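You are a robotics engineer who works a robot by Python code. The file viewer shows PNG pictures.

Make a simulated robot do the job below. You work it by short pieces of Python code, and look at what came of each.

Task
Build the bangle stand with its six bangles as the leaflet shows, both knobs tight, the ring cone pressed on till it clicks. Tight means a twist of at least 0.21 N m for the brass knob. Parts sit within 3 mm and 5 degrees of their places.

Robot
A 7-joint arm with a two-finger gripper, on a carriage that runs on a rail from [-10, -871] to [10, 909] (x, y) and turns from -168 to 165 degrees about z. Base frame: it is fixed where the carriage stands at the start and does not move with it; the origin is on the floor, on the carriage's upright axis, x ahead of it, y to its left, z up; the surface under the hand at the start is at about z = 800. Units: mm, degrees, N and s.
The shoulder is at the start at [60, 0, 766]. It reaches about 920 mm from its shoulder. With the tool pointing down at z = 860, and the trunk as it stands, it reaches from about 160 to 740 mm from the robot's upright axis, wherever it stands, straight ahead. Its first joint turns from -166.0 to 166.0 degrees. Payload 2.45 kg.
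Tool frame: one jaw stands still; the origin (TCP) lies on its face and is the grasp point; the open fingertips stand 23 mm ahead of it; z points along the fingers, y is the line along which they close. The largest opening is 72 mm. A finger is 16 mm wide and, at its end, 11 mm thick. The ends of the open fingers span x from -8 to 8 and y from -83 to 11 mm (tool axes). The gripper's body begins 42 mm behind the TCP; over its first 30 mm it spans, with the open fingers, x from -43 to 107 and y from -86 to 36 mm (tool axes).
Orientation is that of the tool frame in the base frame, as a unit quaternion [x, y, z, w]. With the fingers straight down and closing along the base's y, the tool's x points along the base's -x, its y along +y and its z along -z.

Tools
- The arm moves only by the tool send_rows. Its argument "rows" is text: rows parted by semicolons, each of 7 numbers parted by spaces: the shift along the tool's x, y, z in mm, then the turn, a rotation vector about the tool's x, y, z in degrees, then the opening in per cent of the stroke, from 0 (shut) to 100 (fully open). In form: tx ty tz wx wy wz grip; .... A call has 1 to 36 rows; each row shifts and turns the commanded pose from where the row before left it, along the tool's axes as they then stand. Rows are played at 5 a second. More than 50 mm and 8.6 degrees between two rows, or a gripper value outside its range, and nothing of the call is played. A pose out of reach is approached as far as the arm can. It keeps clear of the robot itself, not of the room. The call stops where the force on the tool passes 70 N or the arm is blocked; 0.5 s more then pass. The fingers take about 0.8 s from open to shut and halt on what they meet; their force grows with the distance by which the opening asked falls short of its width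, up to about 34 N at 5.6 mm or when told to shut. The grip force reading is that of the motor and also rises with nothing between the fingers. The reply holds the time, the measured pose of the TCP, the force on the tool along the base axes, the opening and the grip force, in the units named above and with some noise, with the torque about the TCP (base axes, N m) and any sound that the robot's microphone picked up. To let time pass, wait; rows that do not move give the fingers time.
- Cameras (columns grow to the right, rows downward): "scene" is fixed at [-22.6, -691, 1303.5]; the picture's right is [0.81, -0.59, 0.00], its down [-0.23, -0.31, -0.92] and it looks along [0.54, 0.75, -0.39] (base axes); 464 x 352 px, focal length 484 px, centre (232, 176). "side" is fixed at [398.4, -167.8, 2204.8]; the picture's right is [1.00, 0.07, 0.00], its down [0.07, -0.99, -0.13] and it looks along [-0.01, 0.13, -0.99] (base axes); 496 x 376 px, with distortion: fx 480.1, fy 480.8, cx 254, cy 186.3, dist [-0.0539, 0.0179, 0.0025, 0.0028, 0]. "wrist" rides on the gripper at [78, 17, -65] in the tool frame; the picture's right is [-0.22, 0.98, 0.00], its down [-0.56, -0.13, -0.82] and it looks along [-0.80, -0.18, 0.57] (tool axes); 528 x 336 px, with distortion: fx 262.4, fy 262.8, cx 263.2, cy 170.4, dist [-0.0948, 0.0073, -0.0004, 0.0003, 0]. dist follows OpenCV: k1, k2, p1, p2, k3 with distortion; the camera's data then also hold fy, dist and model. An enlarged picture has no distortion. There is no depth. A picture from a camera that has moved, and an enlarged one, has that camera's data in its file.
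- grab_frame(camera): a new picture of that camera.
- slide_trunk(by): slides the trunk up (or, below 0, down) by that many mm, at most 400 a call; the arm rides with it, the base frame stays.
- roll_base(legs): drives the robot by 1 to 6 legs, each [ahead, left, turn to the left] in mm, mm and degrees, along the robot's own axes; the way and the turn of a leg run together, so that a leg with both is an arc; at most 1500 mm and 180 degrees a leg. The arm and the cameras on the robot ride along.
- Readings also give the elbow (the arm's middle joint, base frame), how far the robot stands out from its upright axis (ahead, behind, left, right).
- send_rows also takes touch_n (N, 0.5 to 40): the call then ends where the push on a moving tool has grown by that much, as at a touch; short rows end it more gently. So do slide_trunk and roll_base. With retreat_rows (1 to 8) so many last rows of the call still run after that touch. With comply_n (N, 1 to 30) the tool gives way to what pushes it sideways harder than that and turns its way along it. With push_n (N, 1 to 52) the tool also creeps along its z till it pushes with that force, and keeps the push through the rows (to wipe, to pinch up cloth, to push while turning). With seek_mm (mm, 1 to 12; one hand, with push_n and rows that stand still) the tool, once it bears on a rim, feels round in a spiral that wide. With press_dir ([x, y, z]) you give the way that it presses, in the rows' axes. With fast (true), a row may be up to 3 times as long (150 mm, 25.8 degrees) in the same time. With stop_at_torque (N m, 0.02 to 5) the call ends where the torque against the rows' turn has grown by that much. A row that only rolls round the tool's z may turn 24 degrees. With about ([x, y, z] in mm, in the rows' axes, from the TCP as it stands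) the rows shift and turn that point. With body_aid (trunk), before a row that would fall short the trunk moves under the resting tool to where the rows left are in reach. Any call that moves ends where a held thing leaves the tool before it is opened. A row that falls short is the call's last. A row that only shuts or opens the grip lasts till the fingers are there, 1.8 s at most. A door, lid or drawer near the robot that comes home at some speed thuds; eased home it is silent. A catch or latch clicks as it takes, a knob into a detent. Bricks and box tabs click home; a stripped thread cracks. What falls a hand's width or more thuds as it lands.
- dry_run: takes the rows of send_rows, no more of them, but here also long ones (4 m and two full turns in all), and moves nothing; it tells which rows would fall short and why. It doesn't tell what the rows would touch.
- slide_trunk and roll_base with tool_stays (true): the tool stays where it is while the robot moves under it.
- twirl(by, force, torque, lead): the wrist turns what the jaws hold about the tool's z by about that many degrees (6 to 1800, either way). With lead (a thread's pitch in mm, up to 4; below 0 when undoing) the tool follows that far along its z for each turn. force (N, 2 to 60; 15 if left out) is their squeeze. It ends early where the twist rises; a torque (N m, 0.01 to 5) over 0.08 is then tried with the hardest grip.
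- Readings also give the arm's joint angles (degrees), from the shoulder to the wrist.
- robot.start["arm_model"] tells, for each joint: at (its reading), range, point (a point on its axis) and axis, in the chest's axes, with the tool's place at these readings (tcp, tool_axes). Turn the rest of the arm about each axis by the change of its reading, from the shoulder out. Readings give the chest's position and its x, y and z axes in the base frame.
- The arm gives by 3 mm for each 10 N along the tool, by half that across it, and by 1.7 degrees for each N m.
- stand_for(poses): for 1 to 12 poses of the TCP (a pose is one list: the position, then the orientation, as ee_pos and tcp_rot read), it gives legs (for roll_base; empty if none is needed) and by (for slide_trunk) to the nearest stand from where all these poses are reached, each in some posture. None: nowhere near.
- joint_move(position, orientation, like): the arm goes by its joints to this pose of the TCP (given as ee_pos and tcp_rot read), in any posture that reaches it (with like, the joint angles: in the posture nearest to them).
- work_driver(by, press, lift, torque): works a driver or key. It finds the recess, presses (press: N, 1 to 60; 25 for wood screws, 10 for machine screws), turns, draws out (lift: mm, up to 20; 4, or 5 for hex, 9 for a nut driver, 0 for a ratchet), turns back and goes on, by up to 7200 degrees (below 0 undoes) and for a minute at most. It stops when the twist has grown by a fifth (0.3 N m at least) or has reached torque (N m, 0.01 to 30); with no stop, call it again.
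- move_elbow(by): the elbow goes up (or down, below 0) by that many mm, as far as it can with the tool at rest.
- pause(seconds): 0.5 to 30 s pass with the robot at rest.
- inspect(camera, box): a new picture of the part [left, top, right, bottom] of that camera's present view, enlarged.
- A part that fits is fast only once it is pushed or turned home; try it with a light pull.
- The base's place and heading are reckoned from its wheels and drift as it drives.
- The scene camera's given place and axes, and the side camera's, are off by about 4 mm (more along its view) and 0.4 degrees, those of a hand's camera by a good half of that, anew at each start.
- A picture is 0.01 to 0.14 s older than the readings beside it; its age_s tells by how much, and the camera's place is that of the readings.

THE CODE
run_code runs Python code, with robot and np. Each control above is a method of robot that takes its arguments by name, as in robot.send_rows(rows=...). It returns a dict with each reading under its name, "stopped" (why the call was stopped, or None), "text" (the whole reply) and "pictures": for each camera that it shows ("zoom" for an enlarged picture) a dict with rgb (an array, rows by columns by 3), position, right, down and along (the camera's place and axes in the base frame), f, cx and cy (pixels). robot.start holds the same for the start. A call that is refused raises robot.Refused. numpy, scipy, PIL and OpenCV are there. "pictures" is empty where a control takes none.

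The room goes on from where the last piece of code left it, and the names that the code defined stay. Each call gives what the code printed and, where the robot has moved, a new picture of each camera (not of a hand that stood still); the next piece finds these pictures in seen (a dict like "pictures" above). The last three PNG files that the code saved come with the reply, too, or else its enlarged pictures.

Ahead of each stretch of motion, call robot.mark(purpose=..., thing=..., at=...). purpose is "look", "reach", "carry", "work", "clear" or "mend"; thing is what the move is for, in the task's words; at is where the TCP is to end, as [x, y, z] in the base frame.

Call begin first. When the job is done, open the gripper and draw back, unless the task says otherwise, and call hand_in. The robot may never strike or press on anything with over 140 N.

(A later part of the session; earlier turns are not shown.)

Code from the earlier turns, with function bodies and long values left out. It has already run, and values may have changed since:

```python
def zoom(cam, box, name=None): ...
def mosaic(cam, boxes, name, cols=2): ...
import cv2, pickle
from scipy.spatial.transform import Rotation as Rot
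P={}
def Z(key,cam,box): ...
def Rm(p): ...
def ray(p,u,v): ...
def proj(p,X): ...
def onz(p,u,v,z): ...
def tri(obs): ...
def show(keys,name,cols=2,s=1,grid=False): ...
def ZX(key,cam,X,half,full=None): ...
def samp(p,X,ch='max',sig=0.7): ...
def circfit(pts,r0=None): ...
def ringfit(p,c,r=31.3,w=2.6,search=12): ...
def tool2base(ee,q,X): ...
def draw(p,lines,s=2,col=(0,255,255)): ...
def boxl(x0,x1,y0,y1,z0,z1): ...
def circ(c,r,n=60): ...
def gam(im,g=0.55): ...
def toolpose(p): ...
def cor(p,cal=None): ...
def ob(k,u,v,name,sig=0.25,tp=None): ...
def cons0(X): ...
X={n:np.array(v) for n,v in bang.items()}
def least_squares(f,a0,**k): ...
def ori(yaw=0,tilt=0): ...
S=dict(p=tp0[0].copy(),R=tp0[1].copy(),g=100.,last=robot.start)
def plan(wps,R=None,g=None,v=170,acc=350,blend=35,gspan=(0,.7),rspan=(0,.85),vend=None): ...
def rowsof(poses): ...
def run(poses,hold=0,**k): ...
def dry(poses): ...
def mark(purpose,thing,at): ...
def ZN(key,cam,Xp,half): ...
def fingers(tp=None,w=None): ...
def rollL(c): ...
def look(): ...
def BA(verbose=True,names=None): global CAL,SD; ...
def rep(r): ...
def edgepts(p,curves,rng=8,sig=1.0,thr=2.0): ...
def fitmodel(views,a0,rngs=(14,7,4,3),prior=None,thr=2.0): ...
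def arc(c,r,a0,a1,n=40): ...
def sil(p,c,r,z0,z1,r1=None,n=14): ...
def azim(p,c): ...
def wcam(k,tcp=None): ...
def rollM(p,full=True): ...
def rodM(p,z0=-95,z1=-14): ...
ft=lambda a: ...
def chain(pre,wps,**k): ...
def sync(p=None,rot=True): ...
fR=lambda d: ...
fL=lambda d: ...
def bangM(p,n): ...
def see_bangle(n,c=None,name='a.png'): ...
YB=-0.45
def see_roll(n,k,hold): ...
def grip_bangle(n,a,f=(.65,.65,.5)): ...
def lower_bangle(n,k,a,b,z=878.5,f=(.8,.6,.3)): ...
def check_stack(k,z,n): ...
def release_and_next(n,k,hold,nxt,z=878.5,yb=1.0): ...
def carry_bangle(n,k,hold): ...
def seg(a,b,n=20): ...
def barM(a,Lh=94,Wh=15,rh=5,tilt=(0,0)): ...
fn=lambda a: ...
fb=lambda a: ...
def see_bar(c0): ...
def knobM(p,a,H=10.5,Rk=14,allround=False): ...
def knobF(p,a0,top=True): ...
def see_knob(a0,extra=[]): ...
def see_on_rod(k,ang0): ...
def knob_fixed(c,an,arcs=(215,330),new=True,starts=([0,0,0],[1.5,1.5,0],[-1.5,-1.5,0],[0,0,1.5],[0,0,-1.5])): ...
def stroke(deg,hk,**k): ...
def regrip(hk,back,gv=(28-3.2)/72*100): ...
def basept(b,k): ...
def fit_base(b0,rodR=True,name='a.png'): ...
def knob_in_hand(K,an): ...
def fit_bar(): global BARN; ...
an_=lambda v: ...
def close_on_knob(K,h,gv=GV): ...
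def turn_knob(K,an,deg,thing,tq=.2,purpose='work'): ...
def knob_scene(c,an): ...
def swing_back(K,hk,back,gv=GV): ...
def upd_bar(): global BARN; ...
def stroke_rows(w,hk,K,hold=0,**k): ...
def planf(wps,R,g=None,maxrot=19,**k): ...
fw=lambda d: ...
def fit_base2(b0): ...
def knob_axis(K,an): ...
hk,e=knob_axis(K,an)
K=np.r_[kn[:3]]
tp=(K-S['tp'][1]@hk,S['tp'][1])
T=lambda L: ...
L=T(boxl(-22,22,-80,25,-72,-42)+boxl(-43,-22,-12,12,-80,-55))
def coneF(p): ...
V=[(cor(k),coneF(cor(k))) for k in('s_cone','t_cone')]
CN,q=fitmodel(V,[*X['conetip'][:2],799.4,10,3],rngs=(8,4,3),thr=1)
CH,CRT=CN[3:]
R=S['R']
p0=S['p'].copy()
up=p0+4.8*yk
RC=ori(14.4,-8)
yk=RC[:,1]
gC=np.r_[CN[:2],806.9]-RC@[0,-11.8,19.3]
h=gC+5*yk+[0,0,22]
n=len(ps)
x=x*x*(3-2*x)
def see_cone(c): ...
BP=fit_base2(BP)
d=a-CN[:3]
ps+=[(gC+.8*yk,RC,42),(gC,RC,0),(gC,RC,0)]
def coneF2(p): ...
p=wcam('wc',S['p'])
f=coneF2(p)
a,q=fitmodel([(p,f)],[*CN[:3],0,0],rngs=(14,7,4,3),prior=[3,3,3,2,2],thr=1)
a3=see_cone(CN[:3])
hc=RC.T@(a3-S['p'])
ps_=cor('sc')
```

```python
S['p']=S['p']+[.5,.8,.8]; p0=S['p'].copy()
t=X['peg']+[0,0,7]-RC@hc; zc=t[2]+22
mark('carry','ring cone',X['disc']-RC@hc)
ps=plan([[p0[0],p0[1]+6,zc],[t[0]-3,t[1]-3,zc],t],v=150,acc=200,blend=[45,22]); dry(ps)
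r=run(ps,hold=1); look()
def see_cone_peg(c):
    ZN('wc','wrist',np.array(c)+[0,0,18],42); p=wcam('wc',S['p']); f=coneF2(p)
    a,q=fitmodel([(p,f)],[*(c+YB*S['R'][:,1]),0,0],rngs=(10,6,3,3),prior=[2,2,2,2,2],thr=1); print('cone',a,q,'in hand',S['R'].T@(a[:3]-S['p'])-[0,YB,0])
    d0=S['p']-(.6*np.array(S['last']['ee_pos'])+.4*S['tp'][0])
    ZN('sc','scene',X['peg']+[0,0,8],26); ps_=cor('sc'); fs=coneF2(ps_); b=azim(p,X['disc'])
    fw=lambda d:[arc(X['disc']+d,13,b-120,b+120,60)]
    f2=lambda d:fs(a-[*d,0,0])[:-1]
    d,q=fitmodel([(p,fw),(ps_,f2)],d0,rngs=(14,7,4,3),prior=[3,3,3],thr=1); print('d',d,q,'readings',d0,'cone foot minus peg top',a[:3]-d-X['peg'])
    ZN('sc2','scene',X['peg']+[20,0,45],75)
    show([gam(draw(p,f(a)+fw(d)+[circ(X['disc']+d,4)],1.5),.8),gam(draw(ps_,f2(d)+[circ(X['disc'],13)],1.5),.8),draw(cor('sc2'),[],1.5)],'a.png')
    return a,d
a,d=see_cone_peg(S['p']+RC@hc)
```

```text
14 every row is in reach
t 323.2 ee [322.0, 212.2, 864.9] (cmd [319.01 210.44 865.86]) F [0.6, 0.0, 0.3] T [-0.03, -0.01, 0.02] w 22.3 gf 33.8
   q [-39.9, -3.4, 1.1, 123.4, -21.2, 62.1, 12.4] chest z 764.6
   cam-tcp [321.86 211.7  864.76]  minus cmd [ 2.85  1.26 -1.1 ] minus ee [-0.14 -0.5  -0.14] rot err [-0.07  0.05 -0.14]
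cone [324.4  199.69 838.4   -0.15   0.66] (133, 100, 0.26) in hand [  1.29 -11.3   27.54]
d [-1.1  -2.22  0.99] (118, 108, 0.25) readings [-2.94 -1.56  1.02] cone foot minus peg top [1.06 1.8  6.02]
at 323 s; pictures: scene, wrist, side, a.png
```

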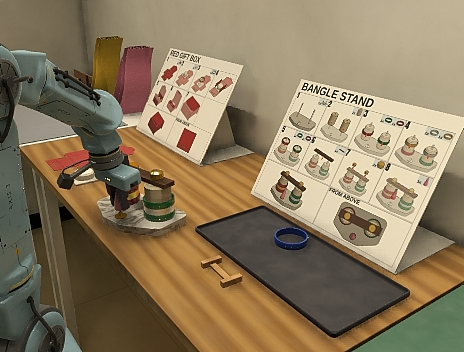

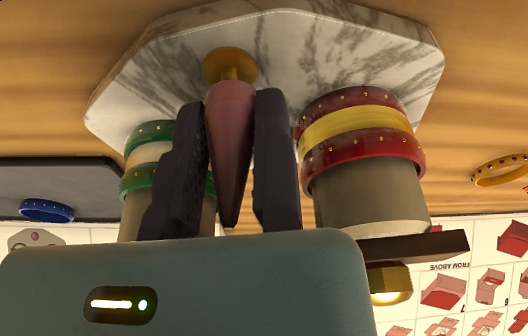

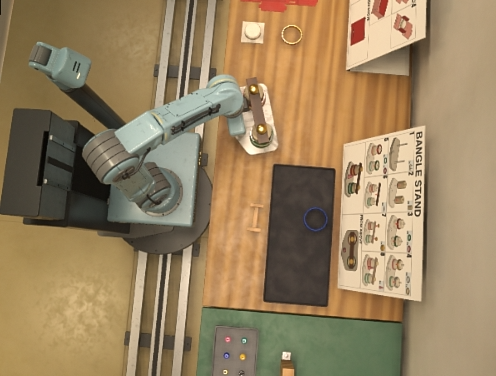

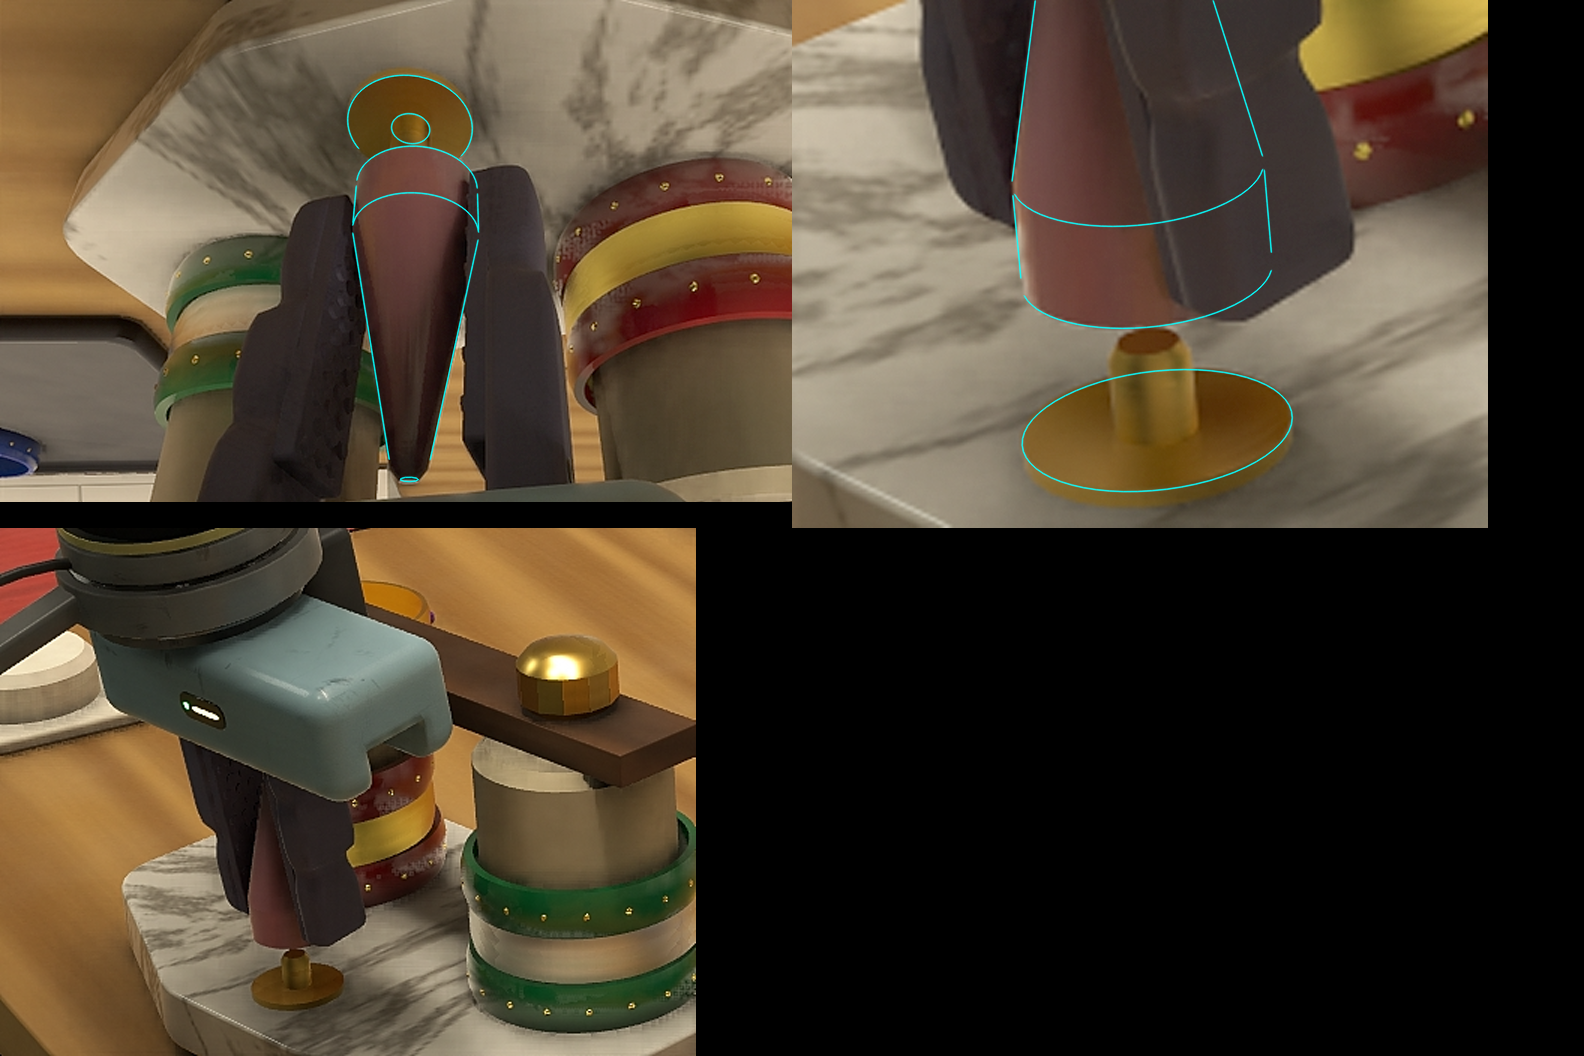

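```python
off=a[:3]-d-X['peg']; S['p']=X['peg']+off-RC@hc
t=S['p']-off*[.8,.8,0]
ps=plan([t-[0,0,1.5],t-[0,0,off[2]+10]],v=7,acc=30,blend=.8)
r=run(ps,touch_n=4); print(r['text']); look()
if r['stopped']: S['p'][2]=.6*r['ee_pos'][2]+.4*S['tp'][0][2]
a,d=see_cone_peg(S['p']+RC@hc)
```

```text
t 325.7 ee [320.3, 208.9, 856.1] (cmd [319.22 210.8  848.86]) F [0.7, 0.9, 0.1] T [0.06, 0.03, 0.0] w 22.3 gf 33.6
   q [-39.7, -3.4, 1.0, 124.9, -20.7, 60.2, 12.9] chest z 764.6
   STOP: stopped in row 10: the force on the tool changed by as much as was asked; the commanded pose now lies on the row's line, as far along as the tool got  {'stopped in row 10': "the force on the tool changed by as much as was asked; the commanded pose now lies on the row's line, as far along as the tool got"}
t: 325.7
ee_pos: [320.3, 208.9, 856.1]
tcp_rot: [-0.123, 0.99, 0.007, 0.069]
contact_force: [0.7, 0.9, 0.1]
torque: [0.06, 0.03, 0.0]
gripper_width: 22.3
gripper_force: 33.6
joint angles: [-39.7, -3.4, 1.0, 124.9, -20.7, 60.2, 12.9]
elbow: [68.8, 10.2, 1172.9]
joints allow a turn about the tool's z of: [160.0, -180.0]
trunk travel left (down, up): [-249.0, 341.0]
robot x, y, heading: [2.7, 2.1, 0.0]
stands out: [358.0, 228.0, 1120.0, 1082.0]
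chest position: [-0.2, -0.0, 764.6]
chest axes: [[1.0, 0.0, 0.0], [0.0, 1.0, -0.0001], [0.0, 0.0001, 1.0]]
stopped in row 10: the force on the tool changed by as much as was asked; the commanded pose now lies on the row's line, as far along as the tool got
   cam-tcp [321.38 208.8  857.29]  minus cmd [ 2.16 -2.    8.44] minus ee [ 1.08 -0.1   1.19] rot err [-0.06  0.03 -0.15]
cone [324.64 200.   829.11  -0.19   0.47] (131, 103, 0.25) in hand [  1.29 -11.36  27.56]
d [ 0.94  1.23 -0.47] (123, 108, 0.25) readings [-1.51  1.94  0.  ] cone foot minus peg top [-0.74 -1.34 -1.81]
at 326 s; pictures: scene, wrist, side, a.png
```

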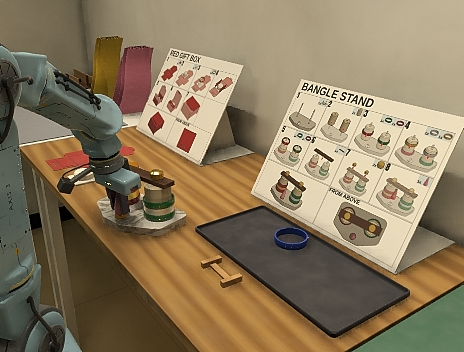

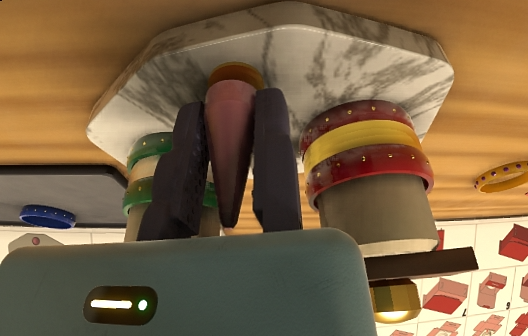

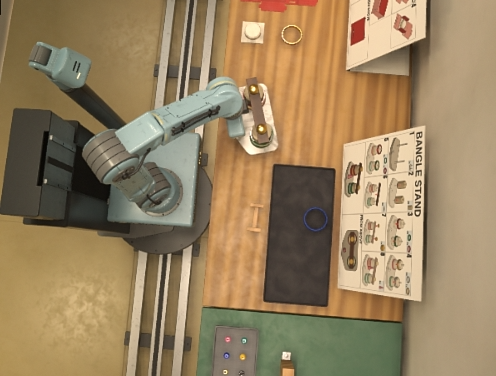

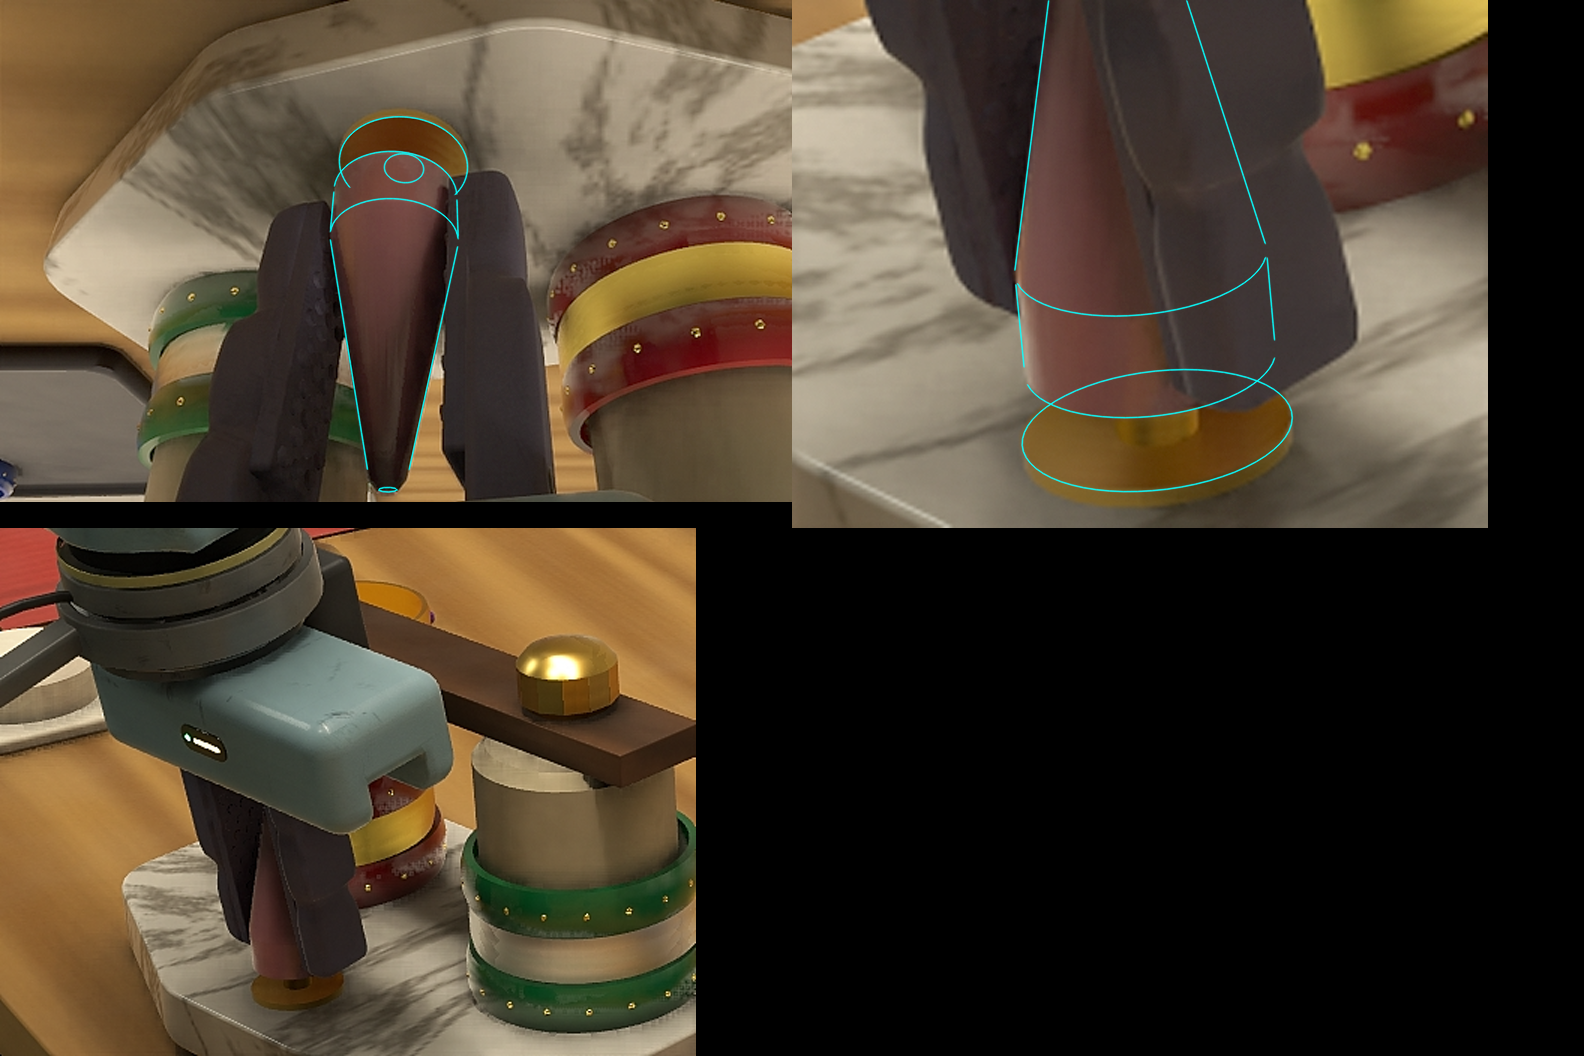

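```python
off=a[:3]-d-X['peg']; S['p']=X['peg']+off-RC@hc
t=S['p']-off*[.85,.85,0]
ps=plan([t-[0,0,.4],t-[0,0,off[2]+10.5]],v=6,acc=30,blend=.4)
r=run(ps,touch_n=8); print(r['text']); look()
if r['stopped']: S['p'][2]=.6*r['ee_pos'][2]+.4*S['tp'][0][2]
a,d=see_cone_peg(S['p']+RC@hc)
```

```text
t 328.0 ee [318.8, 210.3, 848.9] (cmd [318.9  210.24 848.36]) F [-2.4, 1.4, 5.9] T [-0.04, 0.04, -0.02] w 22.3 gf 33.8
   q [-39.7, -2.7, 1.2, 125.7, -20.3, 58.4, 13.7] chest z 764.7
   STOP: None  {'heard': 'snap'}
t: 328.0
ee_pos: [318.8, 210.3, 848.9]
tcp_rot: [-0.123, 0.99, 0.007, 0.069]
contact_force: [-2.4, 1.4, 5.9]
torque: [-0.04, 0.04, -0.02]
gripper_width: 22.3
gripper_force: 33.8
joint angles: [-39.7, -2.7, 1.2, 125.7, -20.3, 58.4, 13.7]
elbow: [74.5, 12.1, 1170.2]
joints allow a turn about the tool's z of: [160.0, -180.0]
trunk travel left (down, up): [-249.0, 341.0]
robot x, y, heading: [2.7, 2.1, 0.0]
stands out: [359.0, 228.0, 1120.0, 1083.0]
chest position: [-0.4, -0.0, 764.7]
chest axes: [[1.0, 0.0, 0.0003], [0.0, 1.0, 0.0], [-0.0003, 0.0, 1.0]]
heard: snap
   cam-tcp [319.01 210.28 848.85]  minus cmd [0.12 0.04 0.49] minus ee [ 0.21 -0.02 -0.05] rot err [-0.   -0.01 -0.07]
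cone [322.65 199.64 820.64   0.28   5.15] (135, 110, 0.49) in hand [  2.87 -10.75  27.58]
d [ 0.29 -0.27 -0.69] (131, 76, 0.82) readings [ 0.01 -0.05 -0.52] cone foot minus peg top [ -2.09  -0.2  -10.06]
at 328 s; pictures: scene, wrist, side, a.png
```

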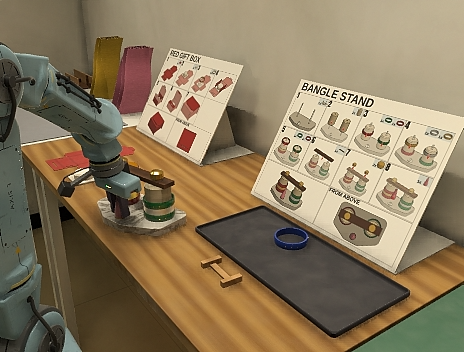

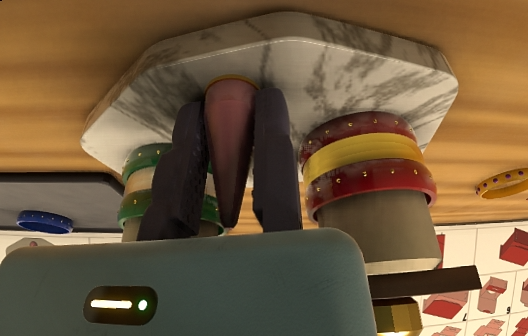

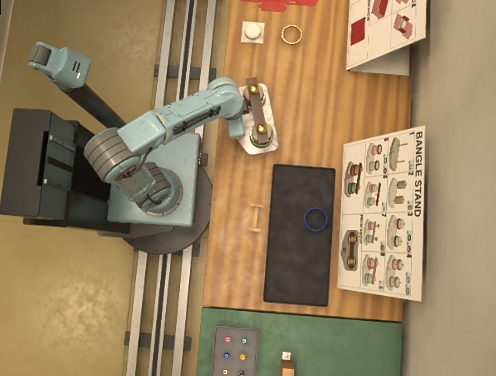

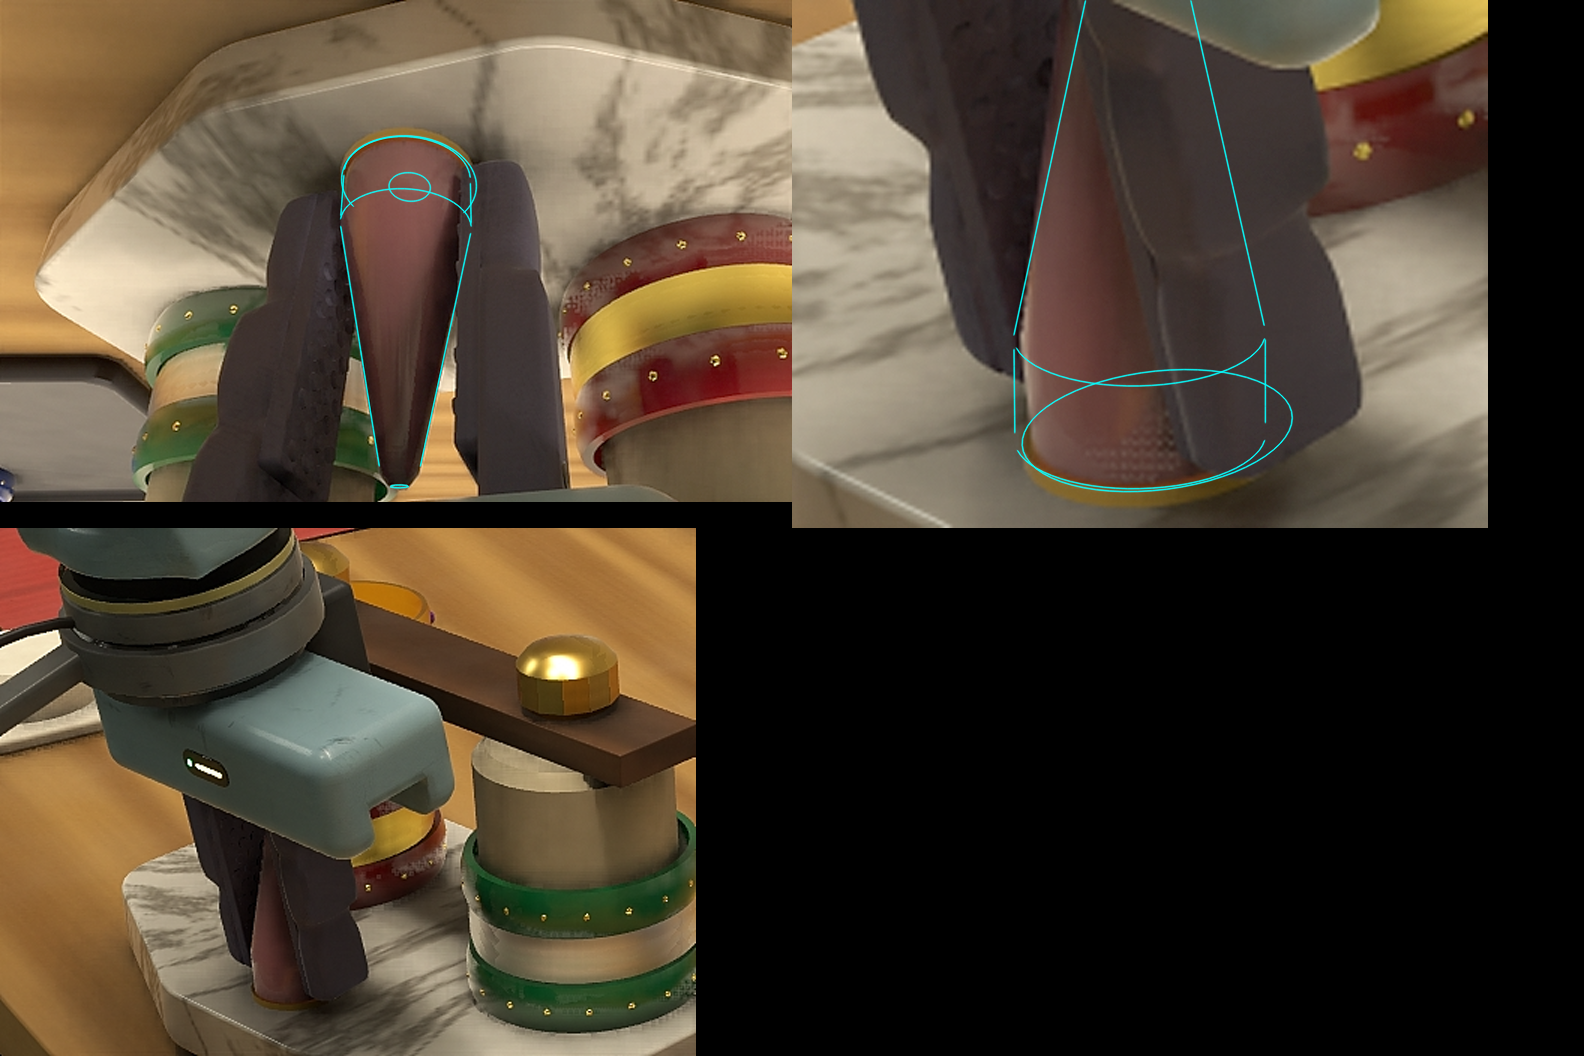

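```python
p0=S['p'].copy()
mark('work','ring cone',p0+[0,0,1.2])
r=run([(p0+[0,0,.5],RC,0),(p0+[0,0,1.],RC,0),(p0+[0,0,1.2],RC,0)],hold=3); print(r['text']); look()
ZN('sc','scene',X['peg']+[0,0,8],26); ps_=cor('sc')
show([gam(draw(ps_,coneF(ps_)(X['disc']),1.6),.8),gam(draw(ps_,[],1.6),.8)],'a.png')
```

```text
t 329.3 ee [318.8, 210.3, 848.9] (cmd [318.9  210.24 849.56]) F [-3.1, 0.6, 3.8] T [-0.08, 0.05, 0.0] w 22.3 gf 34.1
   q [-39.7, -2.7, 1.2, 125.7, -20.3, 58.4, 13.6] chest z 764.6
   STOP: None  {'mean force': [-2.43, 2.48, 2.87]}
t: 329.3
ee_pos: [318.8, 210.3, 848.9]
tcp_rot: [-0.123, 0.99, 0.007, 0.069]
contact_force: [-3.1, 0.6, 3.8]
mean force: [-2.43, 2.48, 2.87]
torque: [-0.08, 0.05, 0.0]
gripper_width: 22.3
gripper_force: 34.1
joint angles: [-39.7, -2.7, 1.2, 125.7, -20.3, 58.4, 13.6]
elbow: [74.5, 12.1, 1170.2]
joints allow a turn about the tool's z of: [160.0, -180.0]
trunk travel left (down, up): [-249.0, 341.0]
robot x, y, heading: [2.7, 2.1, 0.0]
stands out: [359.0, 228.0, 1120.0, 1083.0]
chest position: [-0.4, 0.1, 764.6]
chest axes: [[1.0, 0.0, 0.0002], [0.0, 1.0, -0.0001], [-0.0002, 0.0001, 1.0]]
   cam-tcp [318.98 210.24 848.91]  minus cmd [ 0.08  0.   -0.65] minus ee [ 0.18 -0.06  0.01] rot err [ 0.01  0.03 -0.04]
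at 329 s; pictures: scene, wrist, side, a.png
```

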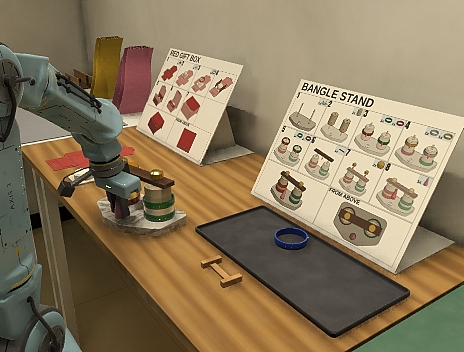

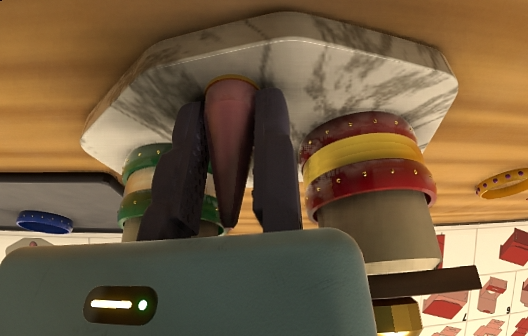

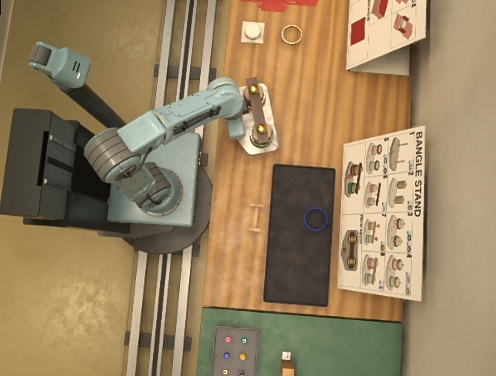

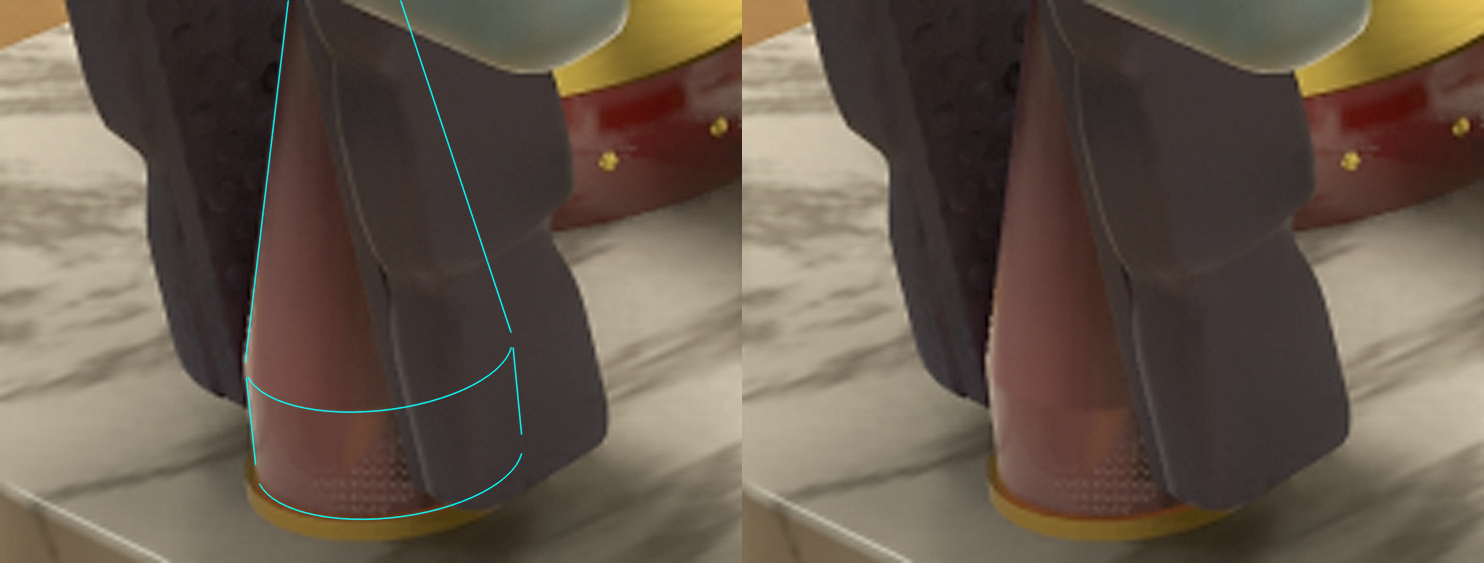

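```python
p0=S['p'].copy()
mark('work','ring cone',p0+[0,0,2.2])
r=run([(p0+[0,0,.7],RC,0),(p0+[0,0,1.5],RC,0),(p0+[0,0,2.2],RC,0)],hold=3); print(r['text']); look()
ZN('sc','scene',X['peg']+[0,0,8],26); ps_=cor('sc')
show([gam(draw(ps_,coneF(ps_)(X['disc']),1.6),.8),gam(draw(ps_,[],1.6),.8)],'a.png')
```

```text
t 330.6 ee [318.8, 210.3, 848.9] (cmd [318.9  210.24 851.76]) F [-3.1, 2.4, -5.3] T [0.12, 0.03, 0.01] w 22.3 gf 33.8
   q [-39.6, -2.8, 1.2, 125.7, -20.2, 58.5, 13.5] chest z 764.6
   STOP: None  {'mean force': [-2.86, 2.65, -5.14]}
t: 330.6
ee_pos: [318.8, 210.3, 848.9]
tcp_rot: [-0.124, 0.99, 0.008, 0.068]
contact_force: [-3.1, 2.4, -5.3]
mean force: [-2.86, 2.65, -5.14]
torque: [0.12, 0.03, 0.01]
gripper_width: 22.3
gripper_force: 33.8
joint angles: [-39.6, -2.8, 1.2, 125.7, -20.2, 58.5, 13.5]
elbow: [74.5, 12.1, 1170.2]
joints allow a turn about the tool's z of: [160.0, -180.0]
trunk travel left (down, up): [-249.0, 341.0]
robot x, y, heading: [2.7, 2.1, 0.0]
stands out: [359.0, 228.0, 1120.0, 1083.0]
chest position: [-0.2, 0.2, 764.6]
chest axes: [[1.0, 0.0, 0.0], [0.0, 1.0, -0.0003], [0.0, 0.0003, 1.0]]
   cam-tcp [319.03 210.24 848.92]  minus cmd [ 0.13 -0.   -2.84] minus ee [ 0.23 -0.06  0.02] rot err [ 0.03  0.09 -0.05]
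at 331 s; pictures: scene, wrist, side, a.png
```

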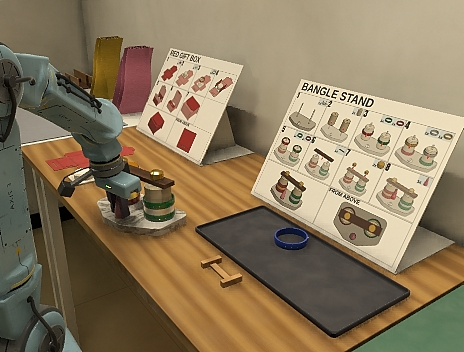

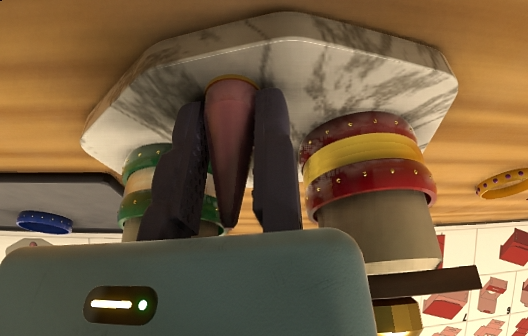

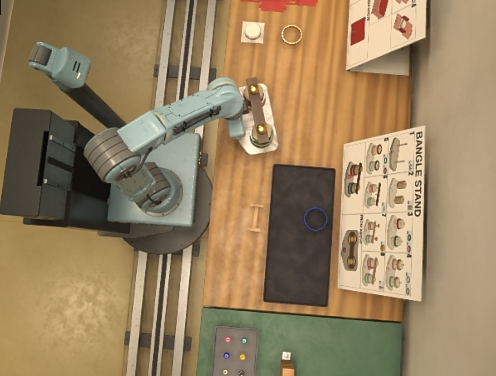

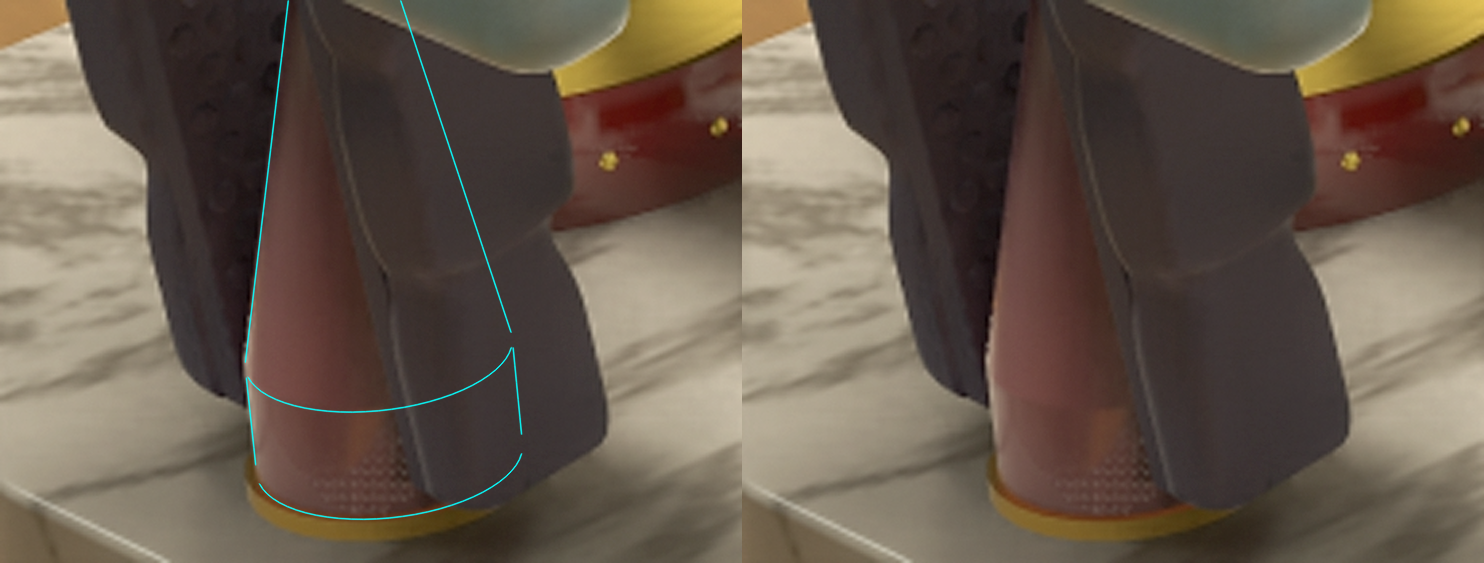

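```python
p0=S['p']-[0,0,1.4]; yk=RC[:,1]; end=np.array([300,290,1030.])
mark('clear','ring cone',end)
p1=p0+4*yk
ps=chain([(p0,RC,55),(p0+1.5*yk,RC,55),(p1+[0,0,1],RC,55)],[p1-RC[:,2]*115,end],g=100,gspan=(.45,1),v=170,acc=260,blend=[40])
r=run(ps); print(r['text']); look()
BP=fit_base2(BP)
Z('f_s','scene',[88,140,198,245]);Z('f_t','side',[215,70,295,162])
ZN('f_c','scene',X['disc']+[0,0,28],40);ZN('f_ct','side',X['disc']+[0,0,28],36)
V=[(cor(k),coneF2(cor(k))) for k in('f_c','f_ct')]
a,q=fitmodel(V,[*X['disc'],0,0],rngs=(4,3),thr=1); print('cone',a[:3]-X['disc'],'lean',a[3:],q)
show(['f_s','f_t']+[draw(p,f(a),1) for p,f in V],'a.png',s=1.7)
ims=[]
for k,ns in(('L',('r1','au','r2')),('R',('g1','ag','g2'))):
    for z,n in zip((833.5,847.5,861.5),ns):
        check_stack(k,z,n); ims+=[cv2.resize(P[o]['rgb'],(496,376)) for o in('oc1','oc2')]
show([ims[i] for i in(0,2,4,1,3,5)],'b.png',cols=3);show([ims[6+i] for i in(0,2,4,1,3,5)],'c.png',cols=3)
fit_bar()
for k,an in(('L',20),('R',28)): kn=knob_scene(np.r_[X['rod'+k][:2],917.8],an)
```

```text
t 333.7 ee [301.7, 288.9, 1029.2] (cmd [ 300.  290. 1030.]) F [0.3, 0.1, 0.7] T [0.0, 0.01, -0.01] w 71.7 gf 0.2
   q [-43.2, -0.7, 9.3, 90.9, -36.1, 100.7, 7.4] chest z 764.6
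t: 333.7
ee_pos: [301.7, 288.9, 1029.2]
tcp_rot: [-0.123, 0.99, 0.007, 0.069]
contact_force: [0.3, 0.1, 0.7]
torque: [0.0, 0.01, -0.01]
gripper_width: 71.7
gripper_force: 0.2
joint angles: [-43.2, -0.7, 9.3, 90.9, -36.1, 100.7, 7.4]
elbow: [80.1, 27.6, 1173.5]
joints allow a turn about the tool's z of: [160.0, -180.0]
trunk travel left (down, up): [-249.0, 341.0]
robot x, y, heading: [2.7, 2.1, 0.0]
stands out: [340.0, 228.0, 1120.0, 1082.0]
chest position: [-0.2, -0.0, 764.6]
chest axes: [[1.0, 0.0, 0.0], [0.0, 1.0, 0.0], [0.0, 0.0, 1.0]]
   cam-tcp [ 301.06  289.37 1028.15]  minus cmd [ 1.06 -0.63 -1.85] minus ee [-0.64  0.47 -1.05] rot err [-0.14  0.05 -0.12]
base [-5.64 15.99 13.58] (262, 234, 0.48)
{'rodL': array([365.96, 270.88, 917.02]), 'rodR': array([394.94, 158.53, 917.02]), 'peg': array([324.39, 200.13, 831.39])}
cone [-0.11 -0.21  0.26] lean [-0.17  0.06] (210, 165, 0.36)
placed r1 [365.6  271.21 833.48] (147, 84, 0.76) off rod axis [-0.36  0.33 -0.02]
placed au [365.   270.4  847.41] (158, 92, 0.82) off rod axis [-0.96 -0.48 -0.09]
placed r2 [365.55 271.06 861.38] (169, 159, 0.23) off rod axis [-0.41  0.18 -0.12]
placed g1 [395.04 157.31 833.49] (195, 123, 0.58) off rod axis [ 0.1  -1.21 -0.01]
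placed ag [395.44 159.04 847.33] (199, 115, 0.87) off rod axis [ 0.5   0.51 -0.17]
placed g2 [396.48 159.61 861.38] (200, 183, 0.21) off rod axis [ 1.54  1.09 -0.12]
bar [380.37 215.06 904.28 104.71] (185, 141, 0.26) [-0.08  0.35 -0.32]
knob (scene) [365.8  270.95 917.78  19.42] (142, 130, 0.29)
knob (scene) [395.   158.5  917.76  27.3 ] (129, 121, 0.25)
at 334 s; pictures: scene, wrist, side, a.png, b.png, c.png
```

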